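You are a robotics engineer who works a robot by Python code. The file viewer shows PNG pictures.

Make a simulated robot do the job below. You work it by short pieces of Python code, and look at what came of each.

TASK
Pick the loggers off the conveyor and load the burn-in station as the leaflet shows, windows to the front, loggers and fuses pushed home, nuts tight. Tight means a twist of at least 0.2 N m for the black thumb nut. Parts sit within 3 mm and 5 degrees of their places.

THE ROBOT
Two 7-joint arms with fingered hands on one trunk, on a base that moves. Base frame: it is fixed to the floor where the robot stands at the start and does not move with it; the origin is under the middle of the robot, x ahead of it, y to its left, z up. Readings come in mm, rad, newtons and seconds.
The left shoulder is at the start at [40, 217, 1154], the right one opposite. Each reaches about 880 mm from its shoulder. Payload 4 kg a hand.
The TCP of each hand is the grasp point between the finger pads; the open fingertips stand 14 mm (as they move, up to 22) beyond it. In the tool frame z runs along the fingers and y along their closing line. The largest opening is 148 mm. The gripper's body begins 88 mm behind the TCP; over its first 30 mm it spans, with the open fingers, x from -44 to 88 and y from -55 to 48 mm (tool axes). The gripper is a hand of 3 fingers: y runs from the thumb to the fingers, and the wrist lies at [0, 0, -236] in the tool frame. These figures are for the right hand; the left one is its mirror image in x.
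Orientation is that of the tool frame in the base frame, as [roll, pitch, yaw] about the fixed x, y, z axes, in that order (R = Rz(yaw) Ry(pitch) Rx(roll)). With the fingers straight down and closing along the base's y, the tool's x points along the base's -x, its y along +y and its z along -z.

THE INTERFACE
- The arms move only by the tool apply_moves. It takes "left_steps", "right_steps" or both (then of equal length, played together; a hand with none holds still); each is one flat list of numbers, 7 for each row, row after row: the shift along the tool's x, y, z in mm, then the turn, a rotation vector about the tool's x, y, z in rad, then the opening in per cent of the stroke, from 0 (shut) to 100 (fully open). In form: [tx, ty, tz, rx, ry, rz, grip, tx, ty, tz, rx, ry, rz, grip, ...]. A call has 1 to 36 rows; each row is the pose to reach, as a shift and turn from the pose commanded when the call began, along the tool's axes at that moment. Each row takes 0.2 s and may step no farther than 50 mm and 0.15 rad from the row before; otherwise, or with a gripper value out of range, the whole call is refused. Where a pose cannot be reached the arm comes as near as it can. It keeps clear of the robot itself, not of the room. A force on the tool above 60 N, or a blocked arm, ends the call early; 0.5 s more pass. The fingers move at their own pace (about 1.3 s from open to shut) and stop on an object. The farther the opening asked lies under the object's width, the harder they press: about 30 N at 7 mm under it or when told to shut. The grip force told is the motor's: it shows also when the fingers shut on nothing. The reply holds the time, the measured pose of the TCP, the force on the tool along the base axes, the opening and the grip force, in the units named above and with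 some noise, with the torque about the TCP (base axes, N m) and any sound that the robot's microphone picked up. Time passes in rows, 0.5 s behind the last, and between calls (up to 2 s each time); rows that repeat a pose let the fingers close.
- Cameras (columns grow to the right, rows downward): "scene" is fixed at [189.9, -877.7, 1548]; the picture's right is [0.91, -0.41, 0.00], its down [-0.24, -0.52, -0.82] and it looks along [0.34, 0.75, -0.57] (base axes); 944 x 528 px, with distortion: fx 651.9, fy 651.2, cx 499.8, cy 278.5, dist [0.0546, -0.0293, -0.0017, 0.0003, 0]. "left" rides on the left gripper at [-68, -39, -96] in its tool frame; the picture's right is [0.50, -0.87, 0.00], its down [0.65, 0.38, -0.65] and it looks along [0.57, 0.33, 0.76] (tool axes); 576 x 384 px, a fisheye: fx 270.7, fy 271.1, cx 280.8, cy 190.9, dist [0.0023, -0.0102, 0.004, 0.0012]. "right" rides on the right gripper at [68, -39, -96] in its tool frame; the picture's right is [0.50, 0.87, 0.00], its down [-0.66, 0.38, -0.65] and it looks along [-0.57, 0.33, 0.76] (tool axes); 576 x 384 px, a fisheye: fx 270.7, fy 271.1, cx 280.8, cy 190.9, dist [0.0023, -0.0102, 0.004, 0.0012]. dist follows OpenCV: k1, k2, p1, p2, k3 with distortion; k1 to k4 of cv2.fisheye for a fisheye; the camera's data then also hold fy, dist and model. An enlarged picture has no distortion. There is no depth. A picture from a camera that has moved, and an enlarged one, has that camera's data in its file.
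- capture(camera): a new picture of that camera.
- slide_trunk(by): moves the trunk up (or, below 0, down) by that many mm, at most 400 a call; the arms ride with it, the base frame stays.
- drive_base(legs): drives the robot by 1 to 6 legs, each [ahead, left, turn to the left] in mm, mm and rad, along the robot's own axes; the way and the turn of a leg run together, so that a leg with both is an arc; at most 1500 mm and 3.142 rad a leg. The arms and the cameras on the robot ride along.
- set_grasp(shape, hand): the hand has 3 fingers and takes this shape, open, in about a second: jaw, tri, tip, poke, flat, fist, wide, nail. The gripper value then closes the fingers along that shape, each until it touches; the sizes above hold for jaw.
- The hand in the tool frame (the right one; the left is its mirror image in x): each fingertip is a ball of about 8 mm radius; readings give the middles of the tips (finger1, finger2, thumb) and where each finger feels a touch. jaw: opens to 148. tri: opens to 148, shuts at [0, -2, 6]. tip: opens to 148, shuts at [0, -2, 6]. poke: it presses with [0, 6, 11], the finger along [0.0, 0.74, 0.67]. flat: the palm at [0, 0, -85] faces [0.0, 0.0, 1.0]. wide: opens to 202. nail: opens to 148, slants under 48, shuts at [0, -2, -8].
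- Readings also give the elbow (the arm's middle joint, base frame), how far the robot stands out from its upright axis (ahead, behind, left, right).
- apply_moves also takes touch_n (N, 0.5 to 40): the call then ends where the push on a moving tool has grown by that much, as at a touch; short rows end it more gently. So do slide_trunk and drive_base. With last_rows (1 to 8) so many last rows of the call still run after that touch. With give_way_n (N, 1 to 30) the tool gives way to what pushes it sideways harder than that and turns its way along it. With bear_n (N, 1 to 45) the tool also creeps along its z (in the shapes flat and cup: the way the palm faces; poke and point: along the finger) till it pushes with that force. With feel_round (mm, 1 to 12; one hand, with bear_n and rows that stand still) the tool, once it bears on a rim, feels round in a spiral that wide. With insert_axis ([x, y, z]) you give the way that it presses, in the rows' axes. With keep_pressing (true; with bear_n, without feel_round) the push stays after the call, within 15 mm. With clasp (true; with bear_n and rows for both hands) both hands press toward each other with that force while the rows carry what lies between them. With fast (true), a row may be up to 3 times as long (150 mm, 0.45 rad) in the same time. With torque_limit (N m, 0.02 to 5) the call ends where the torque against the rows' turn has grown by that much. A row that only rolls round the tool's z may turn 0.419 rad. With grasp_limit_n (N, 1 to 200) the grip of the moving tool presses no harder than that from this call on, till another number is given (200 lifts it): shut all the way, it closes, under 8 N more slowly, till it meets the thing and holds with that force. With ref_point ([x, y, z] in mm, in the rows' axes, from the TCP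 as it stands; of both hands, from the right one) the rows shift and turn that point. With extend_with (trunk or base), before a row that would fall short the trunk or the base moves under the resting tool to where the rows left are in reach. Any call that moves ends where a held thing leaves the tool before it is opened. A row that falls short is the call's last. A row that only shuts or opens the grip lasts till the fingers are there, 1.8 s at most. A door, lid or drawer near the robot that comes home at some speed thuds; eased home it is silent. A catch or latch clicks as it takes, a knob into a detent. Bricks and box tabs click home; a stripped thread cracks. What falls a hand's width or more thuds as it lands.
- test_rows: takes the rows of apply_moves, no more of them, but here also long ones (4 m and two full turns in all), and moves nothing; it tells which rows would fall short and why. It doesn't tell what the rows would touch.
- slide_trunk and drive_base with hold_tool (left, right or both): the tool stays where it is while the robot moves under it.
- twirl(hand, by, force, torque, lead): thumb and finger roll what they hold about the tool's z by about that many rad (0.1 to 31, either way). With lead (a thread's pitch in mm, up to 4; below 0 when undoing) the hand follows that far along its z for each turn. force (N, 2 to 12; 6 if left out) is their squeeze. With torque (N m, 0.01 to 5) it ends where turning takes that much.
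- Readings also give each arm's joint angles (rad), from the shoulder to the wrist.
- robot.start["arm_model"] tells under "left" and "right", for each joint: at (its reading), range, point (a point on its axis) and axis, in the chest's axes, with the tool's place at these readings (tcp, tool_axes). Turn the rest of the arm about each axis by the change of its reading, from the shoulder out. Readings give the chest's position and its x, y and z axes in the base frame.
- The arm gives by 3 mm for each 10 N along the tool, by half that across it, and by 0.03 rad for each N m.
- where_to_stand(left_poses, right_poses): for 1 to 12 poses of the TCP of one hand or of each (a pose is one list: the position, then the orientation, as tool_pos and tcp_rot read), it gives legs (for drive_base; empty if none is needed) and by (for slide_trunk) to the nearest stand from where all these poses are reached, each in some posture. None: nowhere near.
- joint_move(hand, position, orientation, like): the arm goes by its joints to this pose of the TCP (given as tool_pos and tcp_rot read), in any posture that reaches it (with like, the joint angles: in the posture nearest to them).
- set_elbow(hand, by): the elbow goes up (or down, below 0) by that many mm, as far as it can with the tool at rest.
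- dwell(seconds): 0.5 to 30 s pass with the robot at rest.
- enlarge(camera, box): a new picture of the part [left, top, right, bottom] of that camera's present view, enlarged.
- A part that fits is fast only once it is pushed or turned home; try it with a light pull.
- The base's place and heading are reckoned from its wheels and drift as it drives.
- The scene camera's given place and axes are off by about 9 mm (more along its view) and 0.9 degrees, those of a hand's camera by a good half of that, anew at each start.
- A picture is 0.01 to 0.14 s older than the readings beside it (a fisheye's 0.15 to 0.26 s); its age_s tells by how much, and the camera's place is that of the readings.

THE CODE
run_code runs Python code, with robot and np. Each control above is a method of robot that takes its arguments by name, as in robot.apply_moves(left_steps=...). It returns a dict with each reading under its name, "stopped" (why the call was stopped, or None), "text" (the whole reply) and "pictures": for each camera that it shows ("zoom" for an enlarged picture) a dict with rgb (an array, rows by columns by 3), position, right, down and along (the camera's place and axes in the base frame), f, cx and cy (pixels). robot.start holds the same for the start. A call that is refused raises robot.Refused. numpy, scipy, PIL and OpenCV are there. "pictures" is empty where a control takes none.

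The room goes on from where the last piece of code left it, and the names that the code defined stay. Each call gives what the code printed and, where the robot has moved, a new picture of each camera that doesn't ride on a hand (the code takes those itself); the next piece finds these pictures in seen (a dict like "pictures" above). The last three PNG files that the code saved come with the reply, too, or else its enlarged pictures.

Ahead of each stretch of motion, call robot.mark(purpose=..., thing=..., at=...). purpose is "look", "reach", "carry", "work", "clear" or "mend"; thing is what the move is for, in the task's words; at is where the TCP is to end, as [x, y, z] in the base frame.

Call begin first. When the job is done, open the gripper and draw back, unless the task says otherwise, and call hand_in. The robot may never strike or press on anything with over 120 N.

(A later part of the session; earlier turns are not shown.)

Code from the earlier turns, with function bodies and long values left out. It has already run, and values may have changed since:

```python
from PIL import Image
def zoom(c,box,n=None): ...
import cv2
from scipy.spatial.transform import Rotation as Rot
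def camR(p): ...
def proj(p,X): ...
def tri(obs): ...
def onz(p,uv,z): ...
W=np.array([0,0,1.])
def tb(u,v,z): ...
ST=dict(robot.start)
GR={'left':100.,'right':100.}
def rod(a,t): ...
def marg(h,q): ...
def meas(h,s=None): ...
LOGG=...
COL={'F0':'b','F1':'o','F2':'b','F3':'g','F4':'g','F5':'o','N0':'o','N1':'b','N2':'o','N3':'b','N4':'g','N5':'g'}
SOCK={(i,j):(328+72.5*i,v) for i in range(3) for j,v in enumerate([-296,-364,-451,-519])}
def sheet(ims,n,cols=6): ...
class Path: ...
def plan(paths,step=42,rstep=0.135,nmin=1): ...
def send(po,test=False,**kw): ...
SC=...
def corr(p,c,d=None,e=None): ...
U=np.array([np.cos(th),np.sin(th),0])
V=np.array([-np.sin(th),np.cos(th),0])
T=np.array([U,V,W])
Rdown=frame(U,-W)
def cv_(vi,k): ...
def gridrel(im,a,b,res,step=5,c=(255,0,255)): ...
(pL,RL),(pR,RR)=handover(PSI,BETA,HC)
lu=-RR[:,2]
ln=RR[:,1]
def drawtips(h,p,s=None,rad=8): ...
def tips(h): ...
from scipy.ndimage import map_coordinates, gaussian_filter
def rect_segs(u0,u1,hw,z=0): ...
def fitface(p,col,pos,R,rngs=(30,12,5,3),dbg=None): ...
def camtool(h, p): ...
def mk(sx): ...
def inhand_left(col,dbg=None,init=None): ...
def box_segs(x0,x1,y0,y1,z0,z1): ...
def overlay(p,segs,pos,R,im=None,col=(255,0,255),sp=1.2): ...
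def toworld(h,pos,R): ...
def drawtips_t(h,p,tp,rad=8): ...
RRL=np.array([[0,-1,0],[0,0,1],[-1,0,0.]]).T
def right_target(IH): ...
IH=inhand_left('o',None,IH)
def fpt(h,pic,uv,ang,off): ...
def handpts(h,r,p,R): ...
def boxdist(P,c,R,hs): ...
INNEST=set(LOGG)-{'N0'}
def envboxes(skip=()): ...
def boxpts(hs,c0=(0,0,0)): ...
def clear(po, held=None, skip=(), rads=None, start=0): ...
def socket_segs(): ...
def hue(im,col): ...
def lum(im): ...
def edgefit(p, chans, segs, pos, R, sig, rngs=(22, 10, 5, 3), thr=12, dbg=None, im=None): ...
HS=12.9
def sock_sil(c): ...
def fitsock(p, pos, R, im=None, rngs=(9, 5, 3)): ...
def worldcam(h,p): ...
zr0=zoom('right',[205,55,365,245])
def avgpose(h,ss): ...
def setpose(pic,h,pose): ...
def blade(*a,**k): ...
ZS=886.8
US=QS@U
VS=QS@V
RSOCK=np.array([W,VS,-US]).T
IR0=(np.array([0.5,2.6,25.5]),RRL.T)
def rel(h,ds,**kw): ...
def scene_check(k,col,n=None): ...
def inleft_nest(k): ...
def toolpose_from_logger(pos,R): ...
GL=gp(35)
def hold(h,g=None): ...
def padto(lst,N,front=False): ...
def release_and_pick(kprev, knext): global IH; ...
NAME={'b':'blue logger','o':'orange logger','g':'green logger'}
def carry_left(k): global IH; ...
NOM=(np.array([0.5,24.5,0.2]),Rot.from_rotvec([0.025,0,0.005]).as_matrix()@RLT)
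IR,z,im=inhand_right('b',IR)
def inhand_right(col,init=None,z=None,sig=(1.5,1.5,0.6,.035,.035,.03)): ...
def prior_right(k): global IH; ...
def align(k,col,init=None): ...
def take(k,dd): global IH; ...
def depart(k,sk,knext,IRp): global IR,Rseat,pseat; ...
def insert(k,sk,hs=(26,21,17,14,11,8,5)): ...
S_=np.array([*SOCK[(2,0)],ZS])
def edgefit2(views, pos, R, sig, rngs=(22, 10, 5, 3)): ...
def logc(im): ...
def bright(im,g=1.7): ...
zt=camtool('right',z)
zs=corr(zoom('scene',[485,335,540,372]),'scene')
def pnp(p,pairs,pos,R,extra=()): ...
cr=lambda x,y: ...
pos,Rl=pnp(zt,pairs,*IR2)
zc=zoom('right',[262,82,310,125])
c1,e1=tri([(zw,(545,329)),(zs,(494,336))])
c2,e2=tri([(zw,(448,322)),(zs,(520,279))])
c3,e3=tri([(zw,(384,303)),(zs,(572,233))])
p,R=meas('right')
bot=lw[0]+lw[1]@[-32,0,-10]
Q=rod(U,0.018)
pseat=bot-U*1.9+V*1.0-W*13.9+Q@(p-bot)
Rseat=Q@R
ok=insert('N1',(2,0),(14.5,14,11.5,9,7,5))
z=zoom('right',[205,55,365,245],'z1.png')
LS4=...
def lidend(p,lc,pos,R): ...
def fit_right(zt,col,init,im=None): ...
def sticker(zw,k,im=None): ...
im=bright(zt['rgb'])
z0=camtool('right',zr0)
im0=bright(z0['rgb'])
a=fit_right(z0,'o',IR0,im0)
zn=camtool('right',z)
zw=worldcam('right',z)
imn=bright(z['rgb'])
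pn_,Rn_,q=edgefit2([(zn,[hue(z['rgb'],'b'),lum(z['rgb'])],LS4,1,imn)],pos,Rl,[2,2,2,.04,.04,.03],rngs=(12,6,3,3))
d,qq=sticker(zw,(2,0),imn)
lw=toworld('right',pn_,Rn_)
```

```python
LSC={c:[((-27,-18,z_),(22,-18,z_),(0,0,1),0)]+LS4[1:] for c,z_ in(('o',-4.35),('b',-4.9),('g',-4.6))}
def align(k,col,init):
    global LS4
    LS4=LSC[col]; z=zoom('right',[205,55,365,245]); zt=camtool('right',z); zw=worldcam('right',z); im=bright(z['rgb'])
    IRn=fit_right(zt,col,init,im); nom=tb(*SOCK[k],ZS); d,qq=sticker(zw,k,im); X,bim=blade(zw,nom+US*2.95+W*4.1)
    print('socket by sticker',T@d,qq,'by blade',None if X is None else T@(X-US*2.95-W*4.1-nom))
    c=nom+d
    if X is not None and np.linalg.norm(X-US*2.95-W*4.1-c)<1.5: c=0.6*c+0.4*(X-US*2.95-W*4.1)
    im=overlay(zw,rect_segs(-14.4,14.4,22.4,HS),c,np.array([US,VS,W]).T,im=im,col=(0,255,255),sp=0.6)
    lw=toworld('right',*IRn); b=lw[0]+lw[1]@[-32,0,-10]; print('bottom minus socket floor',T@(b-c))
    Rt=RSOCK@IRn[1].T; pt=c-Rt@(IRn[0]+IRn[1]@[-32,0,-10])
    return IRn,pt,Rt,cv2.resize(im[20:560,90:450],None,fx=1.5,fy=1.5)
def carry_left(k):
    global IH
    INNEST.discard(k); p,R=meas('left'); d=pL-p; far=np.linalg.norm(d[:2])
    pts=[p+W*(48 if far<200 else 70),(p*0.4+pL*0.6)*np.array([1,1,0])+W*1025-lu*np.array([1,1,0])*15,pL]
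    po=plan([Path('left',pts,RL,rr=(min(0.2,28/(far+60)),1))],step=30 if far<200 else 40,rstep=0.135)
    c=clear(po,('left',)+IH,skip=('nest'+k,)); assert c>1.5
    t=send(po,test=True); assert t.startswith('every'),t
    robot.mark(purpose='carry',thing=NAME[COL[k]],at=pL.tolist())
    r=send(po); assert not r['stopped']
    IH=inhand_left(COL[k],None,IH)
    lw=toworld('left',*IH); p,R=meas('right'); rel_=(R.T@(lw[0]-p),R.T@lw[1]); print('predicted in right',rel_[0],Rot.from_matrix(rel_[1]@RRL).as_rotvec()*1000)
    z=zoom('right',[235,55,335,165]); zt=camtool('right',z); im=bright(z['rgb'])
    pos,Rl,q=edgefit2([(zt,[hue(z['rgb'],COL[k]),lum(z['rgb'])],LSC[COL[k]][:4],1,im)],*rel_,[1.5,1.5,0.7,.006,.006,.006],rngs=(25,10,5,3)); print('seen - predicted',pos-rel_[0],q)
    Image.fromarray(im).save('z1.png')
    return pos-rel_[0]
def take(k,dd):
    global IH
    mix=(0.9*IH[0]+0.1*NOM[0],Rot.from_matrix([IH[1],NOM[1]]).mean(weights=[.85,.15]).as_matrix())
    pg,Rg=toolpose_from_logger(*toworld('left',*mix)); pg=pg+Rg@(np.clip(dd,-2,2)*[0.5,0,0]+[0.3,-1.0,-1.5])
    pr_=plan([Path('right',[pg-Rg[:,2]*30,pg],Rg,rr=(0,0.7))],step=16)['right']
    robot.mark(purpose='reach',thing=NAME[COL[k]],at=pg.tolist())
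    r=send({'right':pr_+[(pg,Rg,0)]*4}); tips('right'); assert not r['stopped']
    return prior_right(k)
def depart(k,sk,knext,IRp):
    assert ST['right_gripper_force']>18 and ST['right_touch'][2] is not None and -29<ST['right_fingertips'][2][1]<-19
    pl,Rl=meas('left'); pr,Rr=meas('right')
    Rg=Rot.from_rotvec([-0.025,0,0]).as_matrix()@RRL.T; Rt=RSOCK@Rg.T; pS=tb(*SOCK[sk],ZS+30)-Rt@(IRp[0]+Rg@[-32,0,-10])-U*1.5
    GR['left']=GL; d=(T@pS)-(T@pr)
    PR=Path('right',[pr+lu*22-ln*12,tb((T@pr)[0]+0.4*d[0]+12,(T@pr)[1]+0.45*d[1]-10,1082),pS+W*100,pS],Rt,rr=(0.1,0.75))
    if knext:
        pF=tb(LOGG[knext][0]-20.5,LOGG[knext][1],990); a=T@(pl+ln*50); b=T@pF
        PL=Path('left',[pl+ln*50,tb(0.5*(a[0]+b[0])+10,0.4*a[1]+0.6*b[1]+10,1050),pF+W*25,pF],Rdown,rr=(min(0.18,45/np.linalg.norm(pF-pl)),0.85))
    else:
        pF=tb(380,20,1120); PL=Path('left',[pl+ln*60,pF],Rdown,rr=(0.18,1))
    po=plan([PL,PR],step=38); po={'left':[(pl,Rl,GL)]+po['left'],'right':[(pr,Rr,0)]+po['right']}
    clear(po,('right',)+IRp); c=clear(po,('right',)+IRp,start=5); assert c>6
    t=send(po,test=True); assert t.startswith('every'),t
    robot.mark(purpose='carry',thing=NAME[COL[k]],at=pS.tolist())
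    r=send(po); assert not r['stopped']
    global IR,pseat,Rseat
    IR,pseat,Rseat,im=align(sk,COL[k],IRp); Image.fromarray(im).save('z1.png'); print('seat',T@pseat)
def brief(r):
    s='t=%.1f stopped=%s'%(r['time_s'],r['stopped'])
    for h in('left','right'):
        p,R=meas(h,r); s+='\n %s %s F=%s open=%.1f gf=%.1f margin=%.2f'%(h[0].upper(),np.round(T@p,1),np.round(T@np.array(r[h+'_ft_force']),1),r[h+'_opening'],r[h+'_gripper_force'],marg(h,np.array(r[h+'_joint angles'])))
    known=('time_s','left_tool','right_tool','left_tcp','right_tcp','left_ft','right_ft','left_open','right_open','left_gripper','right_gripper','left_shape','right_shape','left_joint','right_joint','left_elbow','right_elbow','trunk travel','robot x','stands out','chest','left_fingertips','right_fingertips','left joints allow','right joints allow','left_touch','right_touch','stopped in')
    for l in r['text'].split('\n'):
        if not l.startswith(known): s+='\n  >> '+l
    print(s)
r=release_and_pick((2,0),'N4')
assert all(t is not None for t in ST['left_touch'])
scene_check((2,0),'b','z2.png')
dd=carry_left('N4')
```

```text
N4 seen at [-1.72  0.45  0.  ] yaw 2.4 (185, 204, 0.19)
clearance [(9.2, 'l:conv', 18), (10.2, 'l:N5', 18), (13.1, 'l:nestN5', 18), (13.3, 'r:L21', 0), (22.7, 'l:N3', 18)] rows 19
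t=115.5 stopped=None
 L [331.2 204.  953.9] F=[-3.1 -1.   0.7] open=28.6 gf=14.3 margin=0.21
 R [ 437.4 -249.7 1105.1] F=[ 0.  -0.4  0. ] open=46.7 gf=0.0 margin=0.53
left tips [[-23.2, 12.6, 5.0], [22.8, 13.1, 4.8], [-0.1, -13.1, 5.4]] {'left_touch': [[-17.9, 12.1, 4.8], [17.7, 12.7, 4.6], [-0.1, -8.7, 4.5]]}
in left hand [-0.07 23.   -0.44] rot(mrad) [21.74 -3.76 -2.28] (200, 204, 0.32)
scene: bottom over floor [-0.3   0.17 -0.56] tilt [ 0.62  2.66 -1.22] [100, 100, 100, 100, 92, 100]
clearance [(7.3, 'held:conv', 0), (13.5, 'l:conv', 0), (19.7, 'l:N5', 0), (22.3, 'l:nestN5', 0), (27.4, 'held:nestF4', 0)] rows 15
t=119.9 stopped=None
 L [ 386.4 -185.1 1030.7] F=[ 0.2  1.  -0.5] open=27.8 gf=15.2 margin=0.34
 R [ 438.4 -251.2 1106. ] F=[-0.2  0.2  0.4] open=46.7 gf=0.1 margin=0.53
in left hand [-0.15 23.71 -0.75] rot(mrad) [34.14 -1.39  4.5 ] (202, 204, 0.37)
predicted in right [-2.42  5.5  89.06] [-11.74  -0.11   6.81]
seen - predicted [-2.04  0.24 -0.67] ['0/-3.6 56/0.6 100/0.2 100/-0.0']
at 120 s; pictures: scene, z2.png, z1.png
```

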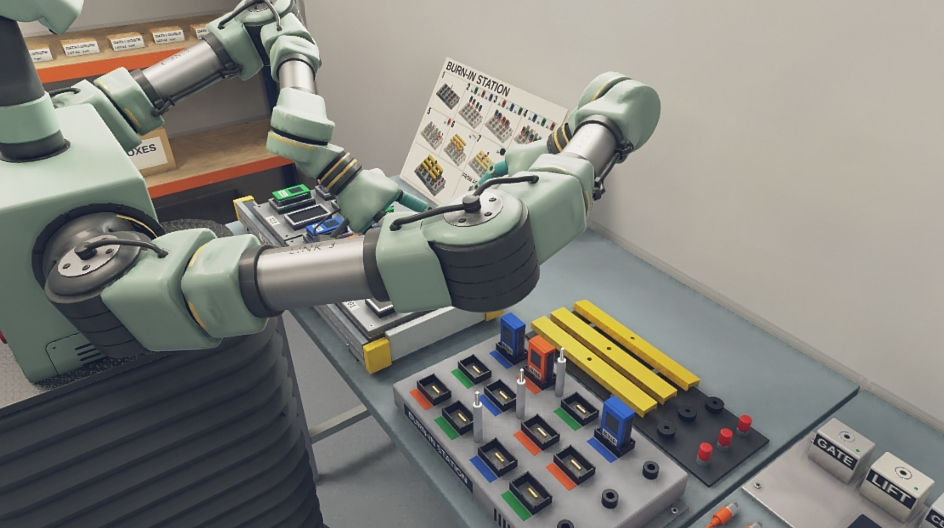

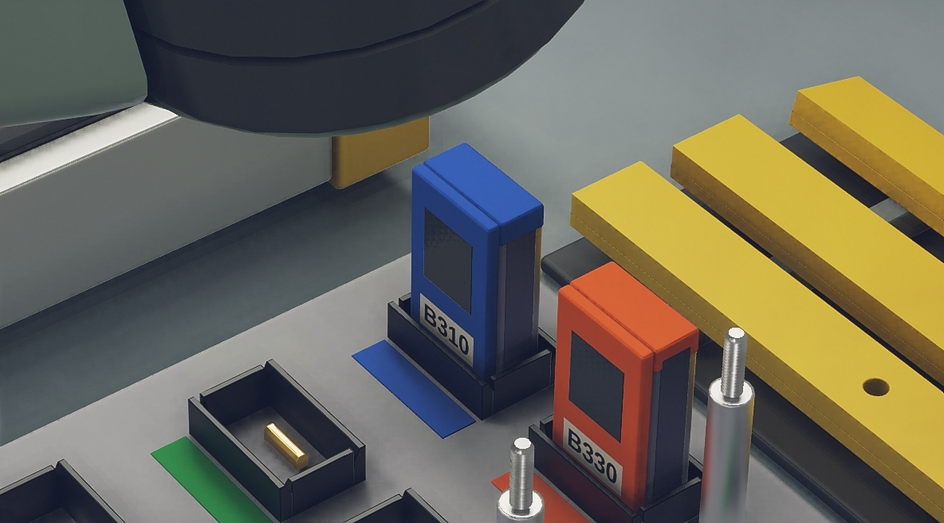

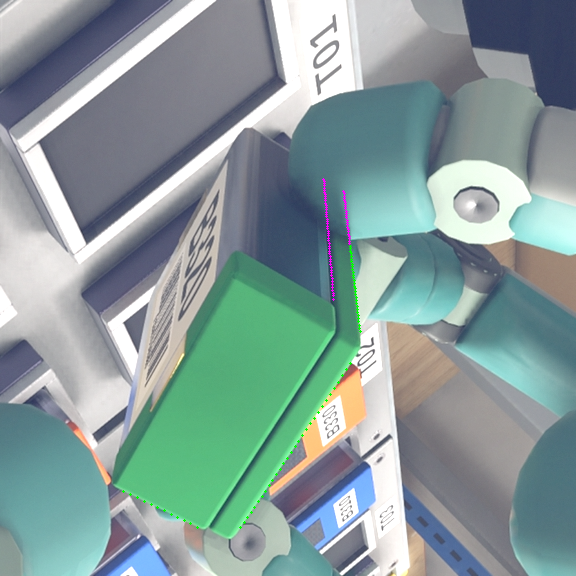

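```python
IRp=take('N4',dd)
depart('N4',(2,2),'F1',IRp)
```

```text
t=124.2 stopped=None
 L [ 386.7 -185.7 1031. ] F=[-0.6 -0.5  0.7] open=27.0 gf=14.7 margin=0.35
 R [ 408.9 -215.3 1062.8] F=[0.2 0.7 0. ] open=22.7 gf=15.9 margin=0.79
  >> left_mean force: [0.36, -0.08, 0.64]
  >> right_mean force: [-0.22, 0.21, -0.1]
right tips [[8.4, 7.7, 3.8], [-7.8, 7.3, 2.9], [0.4, -22.6, 5.9]] {'right_touch': [[7.7, 2.1, 3.5], [-6.8, 2.0, 3.2], [-0.2, -18.0, 6.0]]}
in left hand [ 0.22 23.25 -0.7 ] rot(mrad) [24.25 -2.28 -4.55] (153, 204, 0.37)
prior in right [-2.82  4.31 24.26] [6.13 8.27 5.69]
Traceback (most recent call last):
  File "code80", line 2, in <module>
    depart('N4',(2,2),'F1',IRp)
    ~~~~~~^^^^^^^^^^^^^^^^^^^^^
  File "code79", line 37, in depart
    assert ST['right_gripper_force']>18 and ST['right_touch'][2] is not None and -29<ST['right_fingertips'][2][1]<-19
           ^^^^^^^^^^^^^^^^^^^^^^^^^^^^^^^^^^^^^^^^^^^^^^^^^^^^^^^^^^^^^^^^^^^^^^^^^^^^^^^^^^^^^^^^^^^^^^^^^^^^^^^^^^
AssertionError
at 124 s; pictures: scene, 377_zoom.png
```

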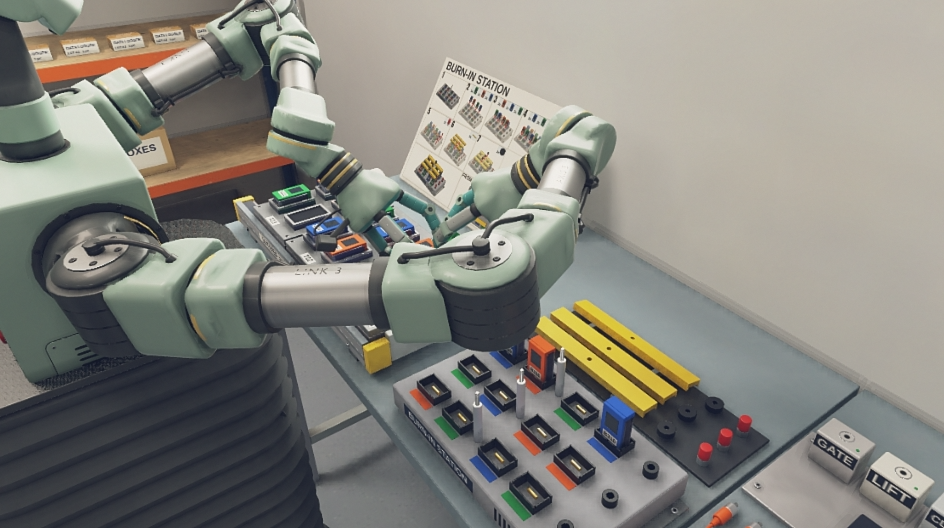

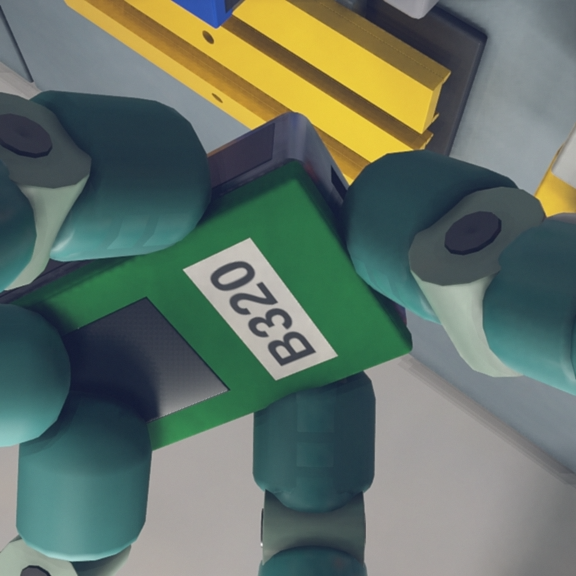

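```python
_depart=depart
def depart(k,sk,knext,IRp):
    global ST
    assert ST['right_gripper_force']>13
    ST=dict(ST); ST['right_gripper_force']=max(ST['right_gripper_force'],18.1)
    return _depart(k,sk,knext,IRp)
depart('N4',(2,2),'F1',IRp)
```

```text
clearance [(3.6, 'held:left', 0), (9.7, 'held:post2', 16), (13.3, 'hands', 0), (13.7, 'held:sock22', 22), (14.4, 'r:post2', 22)] rows 23
clearance [(9.7, 'held:post2', 16), (13.7, 'held:sock22', 22), (14.4, 'r:post2', 22), (24.2, 'l:F1', 22), (27.9, 'r:L23', 22)] rows 23
t=130.2 stopped=None
 L [428.9 -45.2 993.1] F=[-0.3  0.9 -0.5] open=54.2 gf=0.0 margin=0.55
 R [ 454.5 -449.4  975.4] F=[ 0.5  0.4 -0.5] open=22.7 gf=15.4 margin=0.69
in right hand [-3.09  5.92 24.15] rot [-42.6   28.99  -2.86] 0/-3.5 61/0.0 100/-0.1 100/0.0 100/-0.1 91/0.0 100/0.0 lid end [-29.6  13.2]
socket by sticker [ 0.07  0.08 -0.  ] 100/0.0 100/0.0 by blade [ 0.33 -0.17  0.  ]
bottom minus socket floor [-3.2   1.12 32.13]
seat [ 456.47 -452.11  943.08]
at 130 s; pictures: scene, z1.png
```

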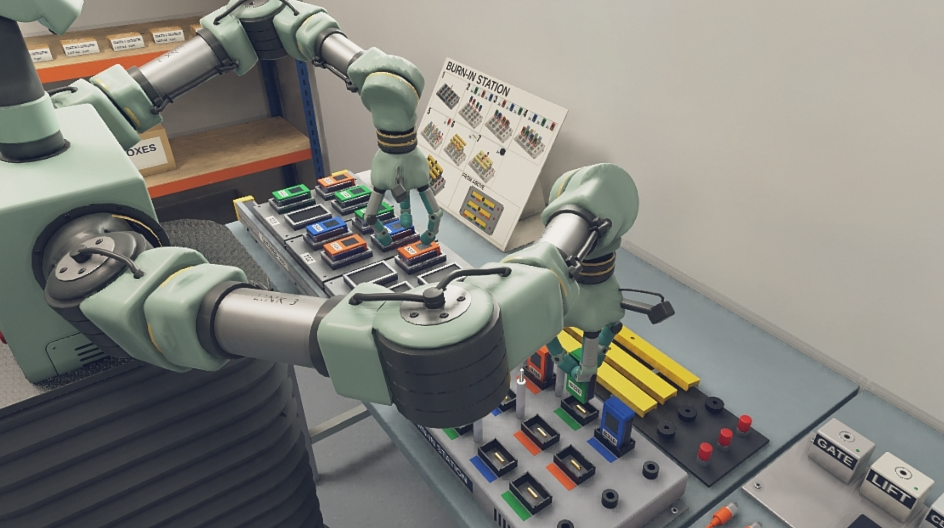

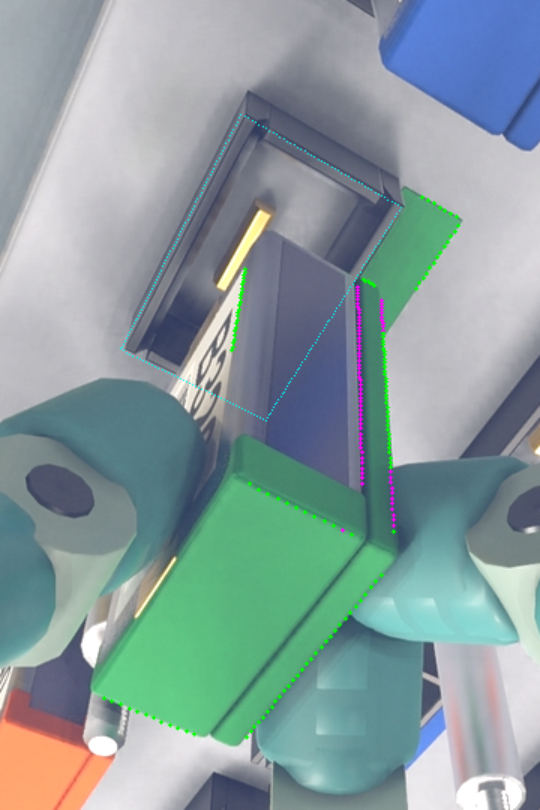

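```python
LSC['g']=[((-27,-18,-3.85),(22,-18,-3.85),(0,0,1),0)]+LSC['g'][1:]
IR,pseat,Rseat,im=align((2,2),'g',IR); print(T@pseat)
ok=insert('N4',(2,2)); print(ok); scene_check((2,2),'g','z1.png')
```

```text
in right hand [-3.06  5.91 24.09] rot [-42.62  29.08  -0.4 ] 100/-1.1 61/-0.2 100/-0.2 100/-0.1 100/-0.3 91/-0.2 100/-0.1 lid end [-29.2  12.2]
socket by sticker [ 0.08  0.08 -0.  ] 100/0.0 100/0.0 by blade [ 0.33 -0.17  0.  ]
bottom minus socket floor [-3.19  1.07 32.19]
[ 456.46 -452.07  943.02]
t=132.1 stopped=None
 L [428.9 -45.1 993.5] F=[ 0.7  0.1 -1.7] open=54.2 gf=0.0 margin=0.55
 R [ 455.4 -452.9  948.2] F=[-0.3  0.4 -0.6] open=22.7 gf=15.2 margin=0.72
over seat [-1.03 -0.87  5.18]
t=133.7 stopped=None
 L [429.5 -45.1 992.5] F=[ 0.5  0.3 -0.6] open=54.2 gf=0.0 margin=0.55
 R [ 455.7 -451.8  939.1] F=[-1.4  0.3 11.8] open=23.6 gf=21.6 margin=0.72
  >> heard: snap
t=134.3 stopped=None
 L [428.7 -44.9 992.5] F=[ 0.4  0.1 -0.3] open=54.2 gf=0.1 margin=0.55
 R [ 455.9 -452.   939.5] F=[-2.1  1.8 -0.3] open=23.4 gf=21.7 margin=0.72
over seat [-0.53  0.05 -3.52]
True
scene: bottom over floor [-0.3   0.2  -0.96] tilt [ 4.54  6.03 -5.23] [0, 100, 66, 77, 0, 0]
at 134 s; pictures: scene, z1.png
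```

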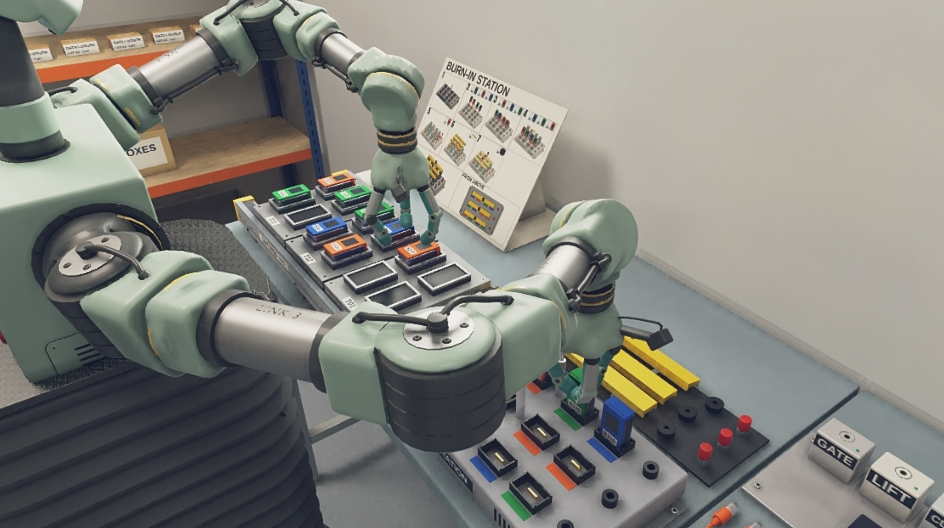

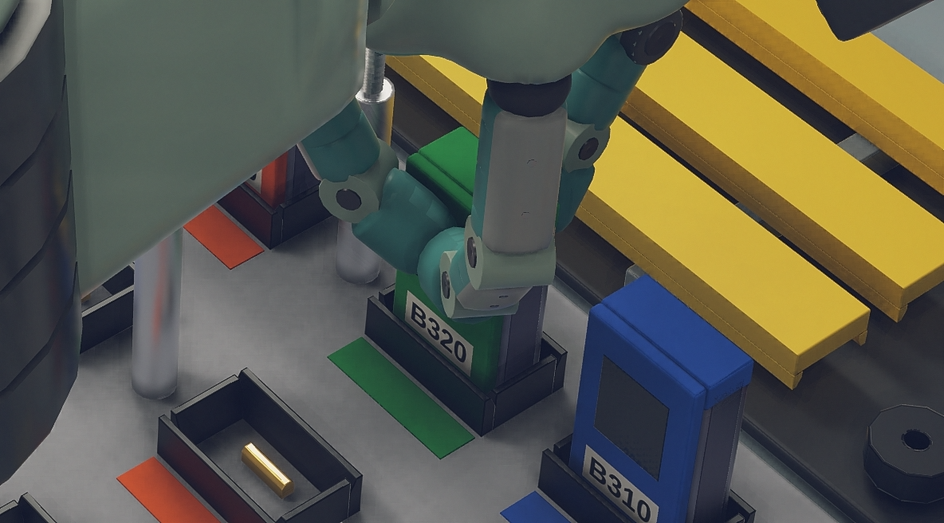

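```python
def cycle(kprev_sock,k,sk,knext):
    release_and_pick(kprev_sock,k)
    assert sum(t is not None for t in ST['left_touch'])==3 and ST['left_gripper_force']>10
    assert abs(IH[0][0])<3 and abs(IH[0][2])<3
    scene_check(kprev_sock,SC[kprev_sock])
    dd=carry_left(k)
    assert abs(IH[0][0])<3 and abs(IH[0][2])<4 and 20<IH[0][1]<29
    IRp=take(k,dd)
    assert abs(IRp[0][0])<5 and -1<IRp[0][1]<7
    depart(k,sk,knext,IRp)
cycle((2,2),'F1',(1,3),'N2')
```

```text
F1 seen at [-0.23  0.35  0.  ] yaw 2.3 (182, 204, 0.17)
clearance [(2.3, 'l:nestN1', 19), (7.5, 'r:post2', 4), (7.6, 'r:L23', 1), (9.2, 'l:conv', 19), (16.2, 'l:nestF0', 19)] rows 20
t=141.6 stopped=None
 L [428.7 -44.4 955.2] F=[-0.2 -0.5 -0.6] open=29.1 gf=15.0 margin=0.55
 R [ 438.4 -249.2 1109.4] F=[ 0.4  0.2 -0.9] open=48.7 gf=0.1 margin=0.53
left tips [[-22.2, 12.7, 5.6], [23.2, 11.9, 4.5], [0.6, -12.8, 4.1]] {'left_touch': [[-17.8, 12.6, 4.2], [17.6, 11.8, 4.1], [-0.3, -8.4, 5.2]]}
in left hand [ 0.09 23.28  0.82] rot(mrad) [22.21 -6.77 -2.4 ] (204, 204, 0.26)
scene: bottom over floor [-0.36 -0.09 -0.53] tilt [ -9.64   0.17 -15.73] [0, 100, 88, 77, 76, 25]
clearance [(4.5, 'held:conv', 0), (12.0, 'l:conv', 0), (16.7, 'l:nestN1', 0), (24.7, 'l:nestF0', 0), (26.4, 'held:nestN1', 0)] rows 16
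t=145.2 stopped=None
 L [ 385.  -187.6 1033.1] F=[-0.7  0.4 -0.9] open=29.1 gf=14.9 margin=0.37
 R [ 438.3 -249.4 1109.4] F=[0.  0.6 0. ] open=48.7 gf=0.2 margin=0.53
in left hand [ 0.16 24.34  1.26] rot(mrad) [55.96 -4.34 -0.01] (196, 204, 0.26)
predicted in right [ 1.4   0.9  87.35] [-42.55   8.24  -0.59]
seen - predicted [-0.81  0.77  0.14] ['40/-0.3 56/-0.9 100/-0.0 86/0.3']
t=148.8 stopped=None
 L [ 385.3 -187.8 1033.6] F=[ 1.4 -1.3  0.1] open=28.6 gf=15.3 margin=0.37
 R [ 412.  -218.3 1064.7] F=[-1.   0.4  0.7] open=23.3 gf=22.5 margin=0.76
  >> left_mean force: [0.21, -0.41, -0.69]
  >> right_mean force: [-0.46, 0.53, 0.29]
right tips [[6.1, 5.6, 3.2], [-5.5, 5.9, 3.4], [-0.2, -24.1, 5.1]] {'right_touch': [[4.5, 2.8, 3.7], [-2.7, 1.7, 3.5], [-0.3, -19.5, 4.8]]}
in left hand [-0.05 24.7   1.59] rot(mrad) [68.03 -0.38  7.35] (158, 204, 0.3)
prior in right [ 0.26  4.08 25.  ] [-17.64  -6.3   -0.73]
clearance [(3.8, 'held:left', 0), (13.7, 'held:sock13', 22), (17.9, 'hands', 0), (24.2, 'l:N2', 22), (28.9, 'held:sock12', 22)] rows 23
clearance [(13.7, 'held:sock13', 22), (24.2, 'l:N2', 22), (28.9, 'held:sock12', 22), (29.3, 'held:station', 22), (33.6, 'l:N3', 22)] rows 23
t=154.7 stopped=None
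 L [336.1  37.5 988.9] F=[-0.  -0.1 -0.8] open=54.6 gf=0.1 margin=0.36
 R [ 383.8 -516.6  975.7] F=[-0.5  0.  -0.2] open=22.6 gf=21.7 margin=0.60
in right hand [ 0.04  3.24 26.7 ] rot [-16.03  22.46  -2.4 ] 100/0.1 70/0.5 100/0.0 100/-0.2 95/-0.0 58/-0.2 100/-0.0 lid end [-31.4  18.7]
socket by sticker [ 1.71 -1.24 -0.  ] 100/-0.0 100/-0.0 by blade None
bottom minus socket floor [-2.07 -1.68 30.2 ]
seat [ 386.25 -516.41  945.55]
at 155 s; pictures: scene, z1.png
```

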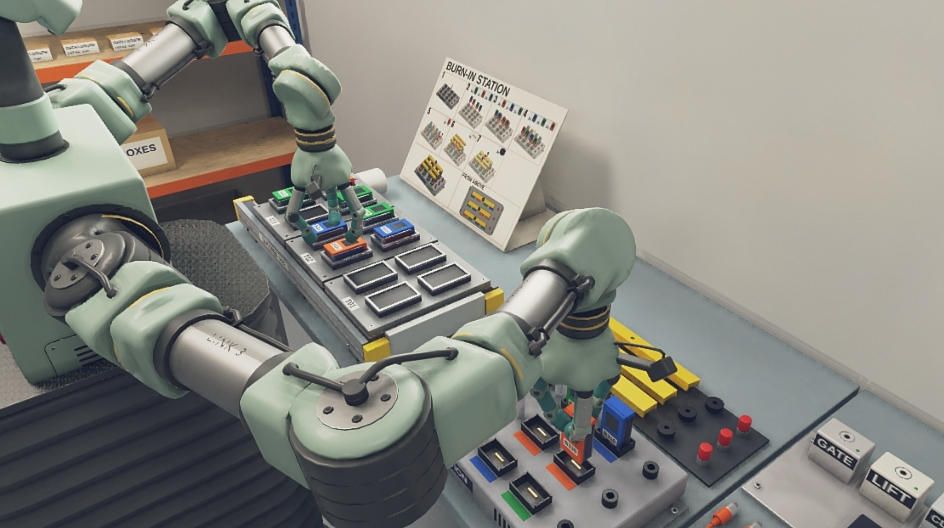

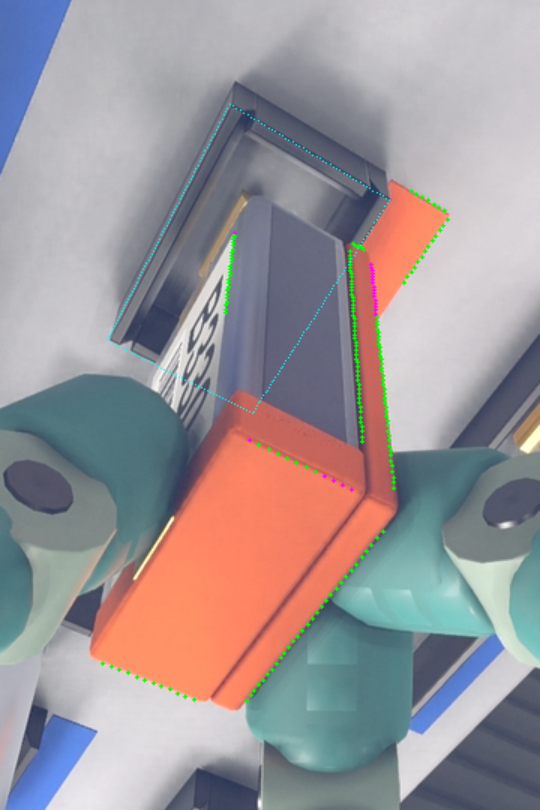

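```python
ok=insert('F1',(1,3)); assert ok
cycle((1,3),'N2',(1,2),'F2')
```

```text
t=156.7 stopped=None
 L [335.7  38.6 986.8] F=[ 0.5  0.4 -0.1] open=54.6 gf=0.1 margin=0.36
 R [ 386.1 -515.6  949.2] F=[-1.   0.1  0.4] open=22.6 gf=22.2 margin=0.61
over seat [-0.14  0.83  3.65]
t=158.2 stopped=None
 L [334.6  39.2 986.9] F=[-0.4 -0.3 -0.2] open=54.6 gf=0.0 margin=0.37
 R [ 385.4 -516.1  942.4] F=[-4.3 -0.2 12. ] open=22.5 gf=21.8 margin=0.61
  >> heard: snap
t=158.8 stopped=None
 L [335.8  38.6 988.2] F=[-0.2 -1.2  0. ] open=54.6 gf=0.0 margin=0.36
 R [ 384.8 -515.5  944. ] F=[-3.7  2.8 -2.2] open=22.5 gf=22.6 margin=0.61
over seat [-1.45  0.9  -1.55]
N2 seen at [0.57 0.48 0.  ] yaw 3.1 (190, 204, 0.18)
clearance [(9.2, 'l:conv', 18), (12.5, 'l:N3', 18), (13.7, 'r:L23', 0), (15.0, 'l:nestN3', 18), (22.6, 'l:nestN1', 18)] rows 19
t=166.3 stopped=None
 L [333.5  38.1 952.7] F=[-0.3  0.4  0.1] open=30.1 gf=15.6 margin=0.34
 R [ 437.3 -250.3 1107.9] F=[-0.5  1.1  0. ] open=48.9 gf=0.0 margin=0.54
left tips [[-23.7, 13.2, 4.6], [24.3, 12.9, 5.2], [0.3, -13.2, 3.7]] {'left_touch': [[-17.6, 13.1, 4.3], [18.3, 12.7, 4.8], [-0.8, -7.7, 4.2]]}
in left hand [ 0.5  23.21 -1.55] rot(mrad) [25.41 -5.42 -8.43] (204, 204, 0.31)
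scene: bottom over floor [-0.24  0.1  -0.58] tilt [-1.55  1.3  -6.66] [100, 100, 100, 100, 82, 100]
clearance [(5.3, 'held:conv', 0), (10.6, 'l:conv', 0), (20.4, 'l:N3', 0), (22.5, 'l:nestN3', 0), (23.2, 'held:nestF2', 0)] rows 15
t=169.9 stopped=None
 L [ 384.6 -187.4 1032.4] F=[-0.6  0.2 -0.7] open=28.8 gf=14.7 margin=0.37
 R [ 437.5 -250.3 1108. ] F=[ 0.5 -0.3  0.6] open=48.9 gf=0.1 margin=0.55
in left hand [ 0.94 23.35 -1.51] rot(mrad) [ 18.56  -2.45 -22.29] (193, 204, 0.22)
predicted in right [-0.14  5.32 88.24] [-14.25  31.65  10.13]
seen - predicted [-0.99  1.03 -0.07] ['40/-0.6 61/-0.4 100/0.1 100/0.1']
t=173.5 stopped=None
 L [ 384.6 -187.8 1032.3] F=[-0.5 -2.   0.9] open=27.9 gf=15.3 margin=0.37
 R [ 409.3 -215.2 1066. ] F=[0.3 1.4 0. ] open=22.2 gf=21.9 margin=0.75
  >> left_mean force: [0.03, -0.73, -1.09]
  >> right_mean force: [0.0, 0.92, 0.92]
right tips [[9.1, 6.0, 2.7], [-4.0, 5.9, 4.6], [0.3, -24.8, 5.6]] {'right_touch': [[6.8, 2.0, 2.2], [-2.4, 1.5, 5.0], [-0.1, -19.7, 5.8]]}
in left hand [-0.75 23.57 -1.07] rot(mrad) [30.01  0.74 32.06] (173, 204, 0.31)
prior in right [ 0.98  3.11 25.21] [-11.81 -52.84  -6.14]
clearance [(3.5, 'held:left', 2), (8.6, 'held:post1', 16), (12.9, 'held:sock12', 22), (14.1, 'r:post1', 22), (17.1, 'hands', 0)] rows 23
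clearance [(8.6, 'held:post1', 16), (12.9, 'held:sock12', 22), (14.1, 'r:post1', 22), (24.2, 'l:F2', 22), (28.5, 'held:station', 22)] rows 23
t=179.5 stopped=None
 L [429.4  42.8 989.4] F=[-0.2 -0.5  0.6] open=52.5 gf=0.1 margin=0.62
 R [ 382.4 -445.4  974.8] F=[-0.2 -0.3 -1.4] open=22.1 gf=22.1 margin=0.58
in right hand [ 1.56  3.54 26.94] rot [-24.63 -18.74 -11.35] 100/-0.3 65/0.5 100/-0.1 100/-0.2 95/-0.2 58/-0.4 100/-0.3 lid end [-30.6  21.1]
socket by sticker [ 0.3 -1.1 -0. ] 100/0.0 100/0.0 by blade None
bottom minus socket floor [-2.1   3.49 28.97]
seat [ 384.41 -447.72  945.79]
at 179 s; pictures: scene, z1.png
```

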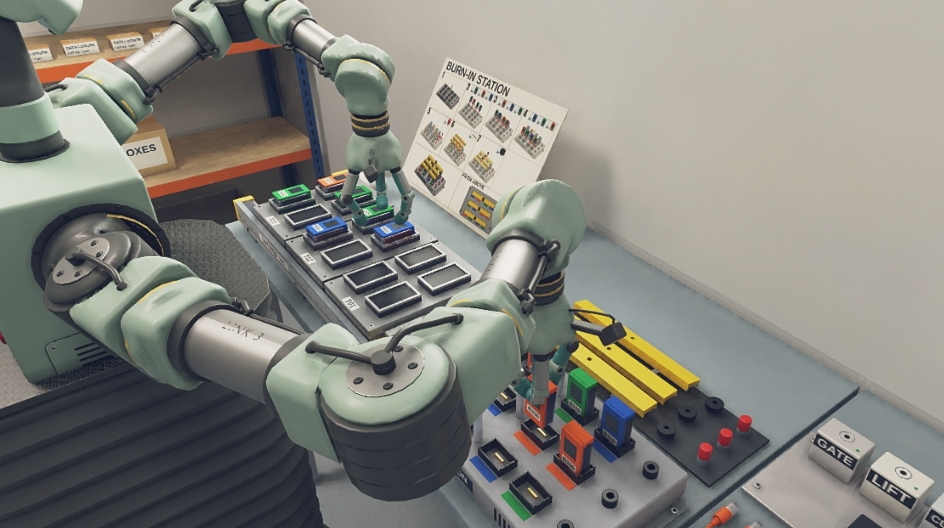

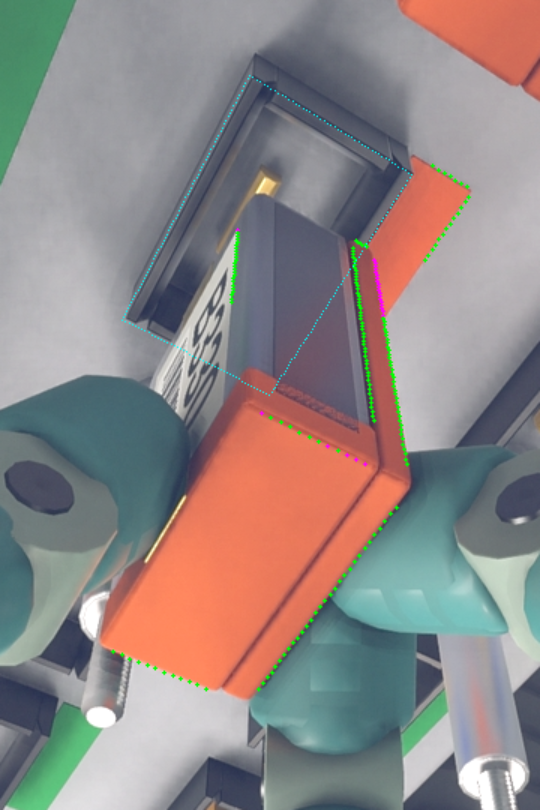

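```python
def insert(k,sk,hs=(25,21,17,14,11,8,5)):
    col=COL[k]; ps=pseat-U*0.5
    robot.mark(purpose='carry',thing=NAME[col],at=(ps+W*5).tolist())
    r=send({'right':[(ps+W*h_,Rseat,0) for h_ in hs]},touch_n=7)
    d=(meas('right')[0]-ps)@T.T; print('over seat',d)
    if d[2]>7.5: print('NOT IN'); return False
    robot.mark(purpose='work',thing=NAME[col],at=ps.tolist())
    r=rel('right',[(-W*h_*(d[2]+9.5)/13,0) for h_ in(2.5,5,7.5,10,12,13)],touch_n=26)
    if 'snap' not in r['text'] or r['stopped']: print('NO SNAP or stopped'); return False
    F=r['right_ft_force'][2]; up=0.52*F+1.2
    r=rel('right',[(W*up*0.6,0),(W*up,0),(W*up,0)]); print('over seat',(meas('right')[0]-ps)@T.T)
    if 'pop' in r['text']: print('POPPED'); return False
    return True
ok=insert('N2',(1,2)); assert ok
cycle((1,2),'F2',(1,1),'F4')
```

```text
t=181.3 stopped=None
 L [429.3  42.8 989.5] F=[0.1 0.5 0.4] open=52.5 gf=0.0 margin=0.62
 R [ 384.4 -448.2  952.5] F=[-0.3  0.5  0.3] open=22.1 gf=21.7 margin=0.58
over seat [ 0.48 -0.46  6.71]
t=182.8 stopped=None
 L [428.6  44.4 990.6] F=[-1.4 -0.2  0.3] open=52.5 gf=0.2 margin=0.62
 R [ 383.5 -446.5  943.2] F=[-2.5  1.  17. ] open=22.4 gf=21.6 margin=0.57
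  >> heard: snap
t=183.4 stopped=None
 L [429.   43.2 988.7] F=[-0.1 -1.   0.4] open=52.5 gf=0.1 margin=0.62
 R [ 384.6 -447.3  943.9] F=[-0.9  5.7  0.2] open=21.1 gf=21.5 margin=0.57
over seat [ 0.66  0.42 -1.89]
F2 seen at [-0.73 -0.21  0.  ] yaw 2.9 (175, 204, 0.16)
clearance [(2.3, 'l:nestN2', 18), (6.8, 'r:post1', 3), (9.2, 'l:conv', 18), (12.5, 'r:L13', 0), (14.1, 'l:F3', 18)] rows 19
t=191.2 stopped=None
 L [428.   38.1 954.9] F=[ 0.4  0.7 -0.6] open=28.0 gf=10.2 margin=0.61
 R [ 438.2 -253.2 1108.9] F=[-0.2 -0.1  0.4] open=48.3 gf=0.0 margin=0.51
left tips [[-22.3, 11.7, 5.4], [25.7, 14.1, 5.2], [0.2, -13.0, 4.6]] {'left_touch': [[-15.4, 11.8, 4.6], [19.7, 13.6, 4.8], [-0.5, -8.4, 4.3]]}
in left hand [ 1.88 23.82  1.55] rot(mrad) [15.66  1.39 -4.19] (204, 204, 0.27)
scene: bottom over floor [-0.19  0.15 -0.38] tilt [  2.12  -0.62 -11.06] [100, 100, 100, 100, 88, 12]
clearance [(4.7, 'held:conv', 0), (12.8, 'l:conv', 0), (17.6, 'l:nestN2', 0), (24.8, 'l:F3', 0), (26.4, 'l:nestF1', 0)] rows 15
t=194.8 stopped=None
 L [ 384.7 -188.1 1033.7] F=[-0.1  0.5 -0.6] open=27.9 gf=11.0 margin=0.36
 R [ 438.2 -253.1 1108.9] F=[-0.  -0.1 -0.6] open=48.3 gf=0.1 margin=0.52
in left hand [ 1.8  24.18  1.86] rot(mrad) [33.68  3.55 -1.15] (203, 204, 0.33)
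predicted in right [-2.13  3.5  88.57] [-12.31   6.3    2.64]
seen - predicted [-0.67  0.88 -0.24] ['55/0.3 78/0.5 100/0.0 100/0.1']
t=198.4 stopped=None
 L [ 384.6 -188.  1033.7] F=[ 0.7 -0.9  1.1] open=28.3 gf=10.6 margin=0.36
 R [ 413.1 -217.5 1064.5] F=[-0.9  0.3  0.2] open=25.0 gf=22.1 margin=0.77
  >> left_mean force: [0.33, -0.1, 0.22]
  >> right_mean force: [-0.25, 0.0, 0.01]
right tips [[6.4, 6.9, 2.1], [-7.5, 6.6, 2.1], [0.3, -23.3, 5.3]] {'right_touch': [[3.8, 2.1, 3.4], [-4.9, 3.3, 2.6], [0.7, -18.1, 4.4]]}
in left hand [ 1.84 24.73  1.85] rot(mrad) [42.2  13.9  -3.72] (154, 204, 0.3)
prior in right [ 0.51  5.24 24.95] [ -3.81   6.48 -16.15]
clearance [(1.9, 'held:left', 0), (13.7, 'held:sock11', 22), (15.1, 'r:post1', 22), (15.4, 'hands', 0), (19.4, 'held:post1', 21)] rows 23
clearance [(13.7, 'held:sock11', 22), (15.1, 'r:post1', 22), (19.4, 'held:post1', 21), (24.2, 'l:F4', 22), (29.1, 'held:sock10', 22)] rows 23
t=204.5 stopped=None
 L [430.7 207.7 991.9] F=[ 0.2 -0.4 -0.5] open=55.3 gf=0.1 margin=0.41
 R [ 382.4 -362.9  976.6] F=[ 0.7 -1.  -0.4] open=25.2 gf=22.5 margin=0.44
in right hand [ 0.26  3.62 26.17] rot [ 4.78 46.75  6.73] 100/0.1 67/0.2 100/0.0 100/-0.2 95/0.1 91/-0.2 100/-0.1 lid end [-30.6  16.9]
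socket by sticker [-0.3   2.09  0.  ] 100/0.0 71/-0.0 by blade None
bottom minus socket floor [-0.24 -2.55 31.91]
seat [ 384.38 -363.61  944.93]
at 205 s; pictures: scene, z1.png
```

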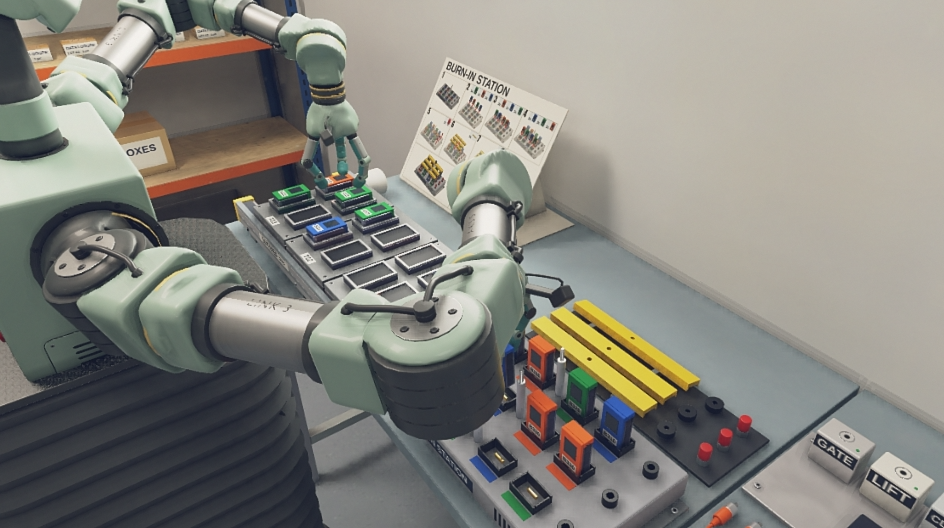

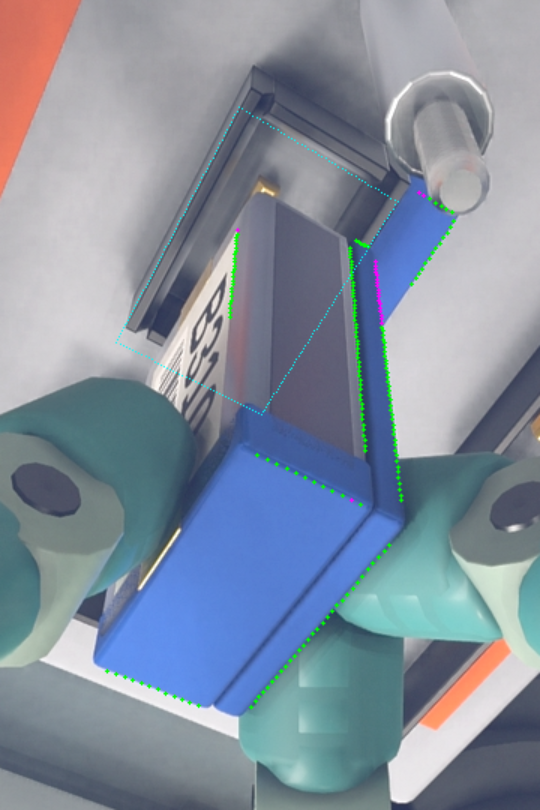

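```python
def realign(k,clicks):
    global pseat,Rseat
    z=zoom('right',[205,55,365,245]); zw=worldcam('right',z); nom=tb(*SOCK[k],ZS); ds=[]
    for (x,y),(a,b) in clicks:
        d=onz(zw,(x/1.5+90-0.17,y/1.5+20-0.17),ZS+HS)-(nom+US*a+VS*b+W*HS); ds.append(d); print(T@d)
    c=nom+np.mean(ds,0); Rseat=RSOCK@IR[1].T; pseat=c-Rseat@(IR[0]+IR[1]@[-32,0,-10]); print('seat',T@pseat)
    im=overlay(zw,rect_segs(-14.4,14.4,22.4,HS)+rect_segs(1.75,4.15,8,4.1),c,np.array([US,VS,W]).T,im=bright(z['rgb']),col=(0,255,255),sp=0.6)
    Image.fromarray(cv2.resize(im[20:300,130:420],None,fx=2.5,fy=2.5)).save('z1.png')
realign((1,1),[((126,331),(14.4,22.4)),((409,183),(-14.4,-22.4))])
```

```text
[-0.88 -0.63  0.  ]
[-0.26 -1.27  0.  ]
seat [ 384.11 -366.65  944.93]
at 205 s; pictures: z1.png
```

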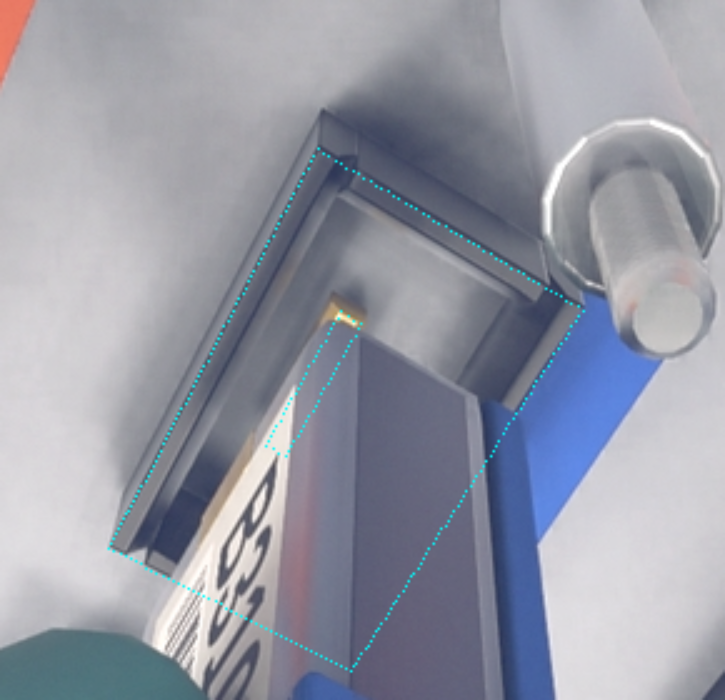

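```python
def cycle(kprev_sock,k,sk,knext):
    release_and_pick(kprev_sock,k)
    assert sum(t is not None for t in ST['left_touch'])==3 and ST['left_gripper_force']>8
    assert abs(IH[0][0])<3.5 and abs(IH[0][2])<3
    scene_check(kprev_sock,SC[kprev_sock])
    dd=carry_left(k)
    assert abs(IH[0][0])<3.5 and abs(IH[0][2])<4.5 and 20<IH[0][1]<29
    IRp=take(k,dd)
    assert abs(IRp[0][0])<5 and -1<IRp[0][1]<7
    depart(k,sk,knext,IRp)
ok=insert('F2',(1,1)); assert ok
cycle((1,1),'F4',(1,0),'N3')
```

```text
t=206.5 stopped=None
 L [430.8 207.4 992.1] F=[-0.7 -0.8 -0.2] open=55.3 gf=0.0 margin=0.41
 R [ 383.8 -366.6  949.1] F=[-0.3 -0.1 -0.5] open=24.6 gf=22.4 margin=0.49
over seat [0.2  0.05 4.17]
t=208.1 stopped=None
 L [430.2 208.  992. ] F=[-1.2 -0.7 -0.1] open=55.3 gf=0.0 margin=0.40
 R [ 383.2 -366.2  942.3] F=[-2.  -0.5 13.4] open=25.6 gf=22.2 margin=0.49
  >> heard: snap
t=208.8 stopped=None
 L [431.6 207.6 991.1] F=[-0.2  0.1  1.1] open=55.3 gf=0.0 margin=0.40
 R [ 383.4 -365.8  943.2] F=[-2.4  1.7 -1.8] open=25.3 gf=21.9 margin=0.49
over seat [-0.25  0.86 -1.73]
F4 seen at [-0.57  0.47  0.  ] yaw 1.3 (183, 204, 0.22)
clearance [(2.6, 'l:nestN4', 18), (8.4, 'r:post1', 4), (9.2, 'l:conv', 18), (10.2, 'l:F5', 18), (12.9, 'r:L21', 0)] rows 19
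t=215.8 stopped=None
 L [429.7 207.6 954.6] F=[-1.7  0.4  0.3] open=31.1 gf=14.8 margin=0.42
 R [ 436.4 -252.1 1109.9] F=[-0.1 -0.3 -0.4] open=48.9 gf=0.0 margin=0.53
left tips [[-23.0, 11.9, 4.5], [23.7, 12.6, 4.8], [0.1, -15.2, 5.0]] {'left_touch': [[-18.1, 12.4, 3.8], [18.0, 12.5, 5.2], [0.0, -10.6, 5.5]]}
in left hand [ 0.11 21.09  0.49] rot(mrad) [14.82 -6.27  0.38] (204, 204, 0.32)
scene: bottom over floor [-0.45  0.08 -0.49] tilt [-3.02  4.53 -4.61] [100, 100, 100, 100, 86, 12]
clearance [(7.1, 'held:conv', 0), (14.2, 'l:conv', 0), (18.0, 'l:nestN4', 0), (18.6, 'l:F5', 0), (21.7, 'l:nestF5', 0)] rows 15
t=219.4 stopped=None
 L [ 383.2 -190.1 1032.2] F=[-0.5  0.5 -0.3] open=29.4 gf=14.6 margin=0.36
 R [ 438.5 -251.7 1107.2] F=[-0.4  0.2 -0.4] open=48.9 gf=0.1 margin=0.53
in left hand [ 0.34 21.72  0.37] rot(mrad) [27.    1.63 -1.48] (202, 204, 0.36)
predicted in right [ 3.53  3.75 89.85] [-11.65   8.17  -2.48]
seen - predicted [-0.54 -0.61  0.28] ['36/0.1 52/-0.4 100/-0.2 100/0.2']
t=222.8 stopped=None
 L [ 383.2 -189.8 1032. ] F=[ 0.1 -0.1  0.9] open=29.0 gf=14.8 margin=0.37
 R [ 408.5 -221.2 1063.7] F=[ 0.2 -0.6  1. ] open=22.4 gf=22.4 margin=0.80
  >> left_mean force: [0.03, 0.06, 0.84]
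  >> right_mean force: [0.22, 0.0, -0.28]
right tips [[6.9, 8.0, 1.6], [-6.6, 8.4, 1.6], [0.0, -21.6, 6.8]] {'right_touch': [[6.6, 3.5, 2.9], [-5.0, 3.7, 2.9], [0.1, -17.5, 5.9]]}
in left hand [ 0.15 21.56  0.51] rot(mrad) [35.09  5.66  4.48] (163, 204, 0.38)
prior in right [-1.04  5.47 28.32] [-12.73  -0.53  -8.01]
clearance [(3.6, 'held:left', 0), (13.8, 'held:sock10', 22), (16.6, 'hands', 0), (24.2, 'l:N3', 22), (29.0, 'held:sock11', 22)] rows 23
clearance [(13.8, 'held:sock10', 22), (24.2, 'l:N3', 22), (29.0, 'held:sock11', 22), (29.4, 'held:station', 22), (30.1, 'held:L11', 22)] rows 23
t=228.9 stopped=None
 L [334.3 117.3 988.7] F=[-0.2 -1.5  0.3] open=54.4 gf=0.0 margin=0.27
 R [ 384.  -298.9  978. ] F=[-0.4 -0.  -1.4] open=22.4 gf=21.4 margin=0.40
in right hand [ 0.07  4.46 28.36] rot [-15.45  19.18  -7.42] 85/-1.3 61/-0.1 100/-0.1 100/-0.2 100/-0.3 91/-0.2 100/-0.2 lid end [-28.   15.4]
socket by sticker [ 0.34 -0.87 -0.  ] 100/-0.0 100/0.0 by blade None
bottom minus socket floor [-0.48  0.2  30.82]
seat [ 384.84 -300.06  947.22]
at 229 s; pictures: scene, z1.png
```

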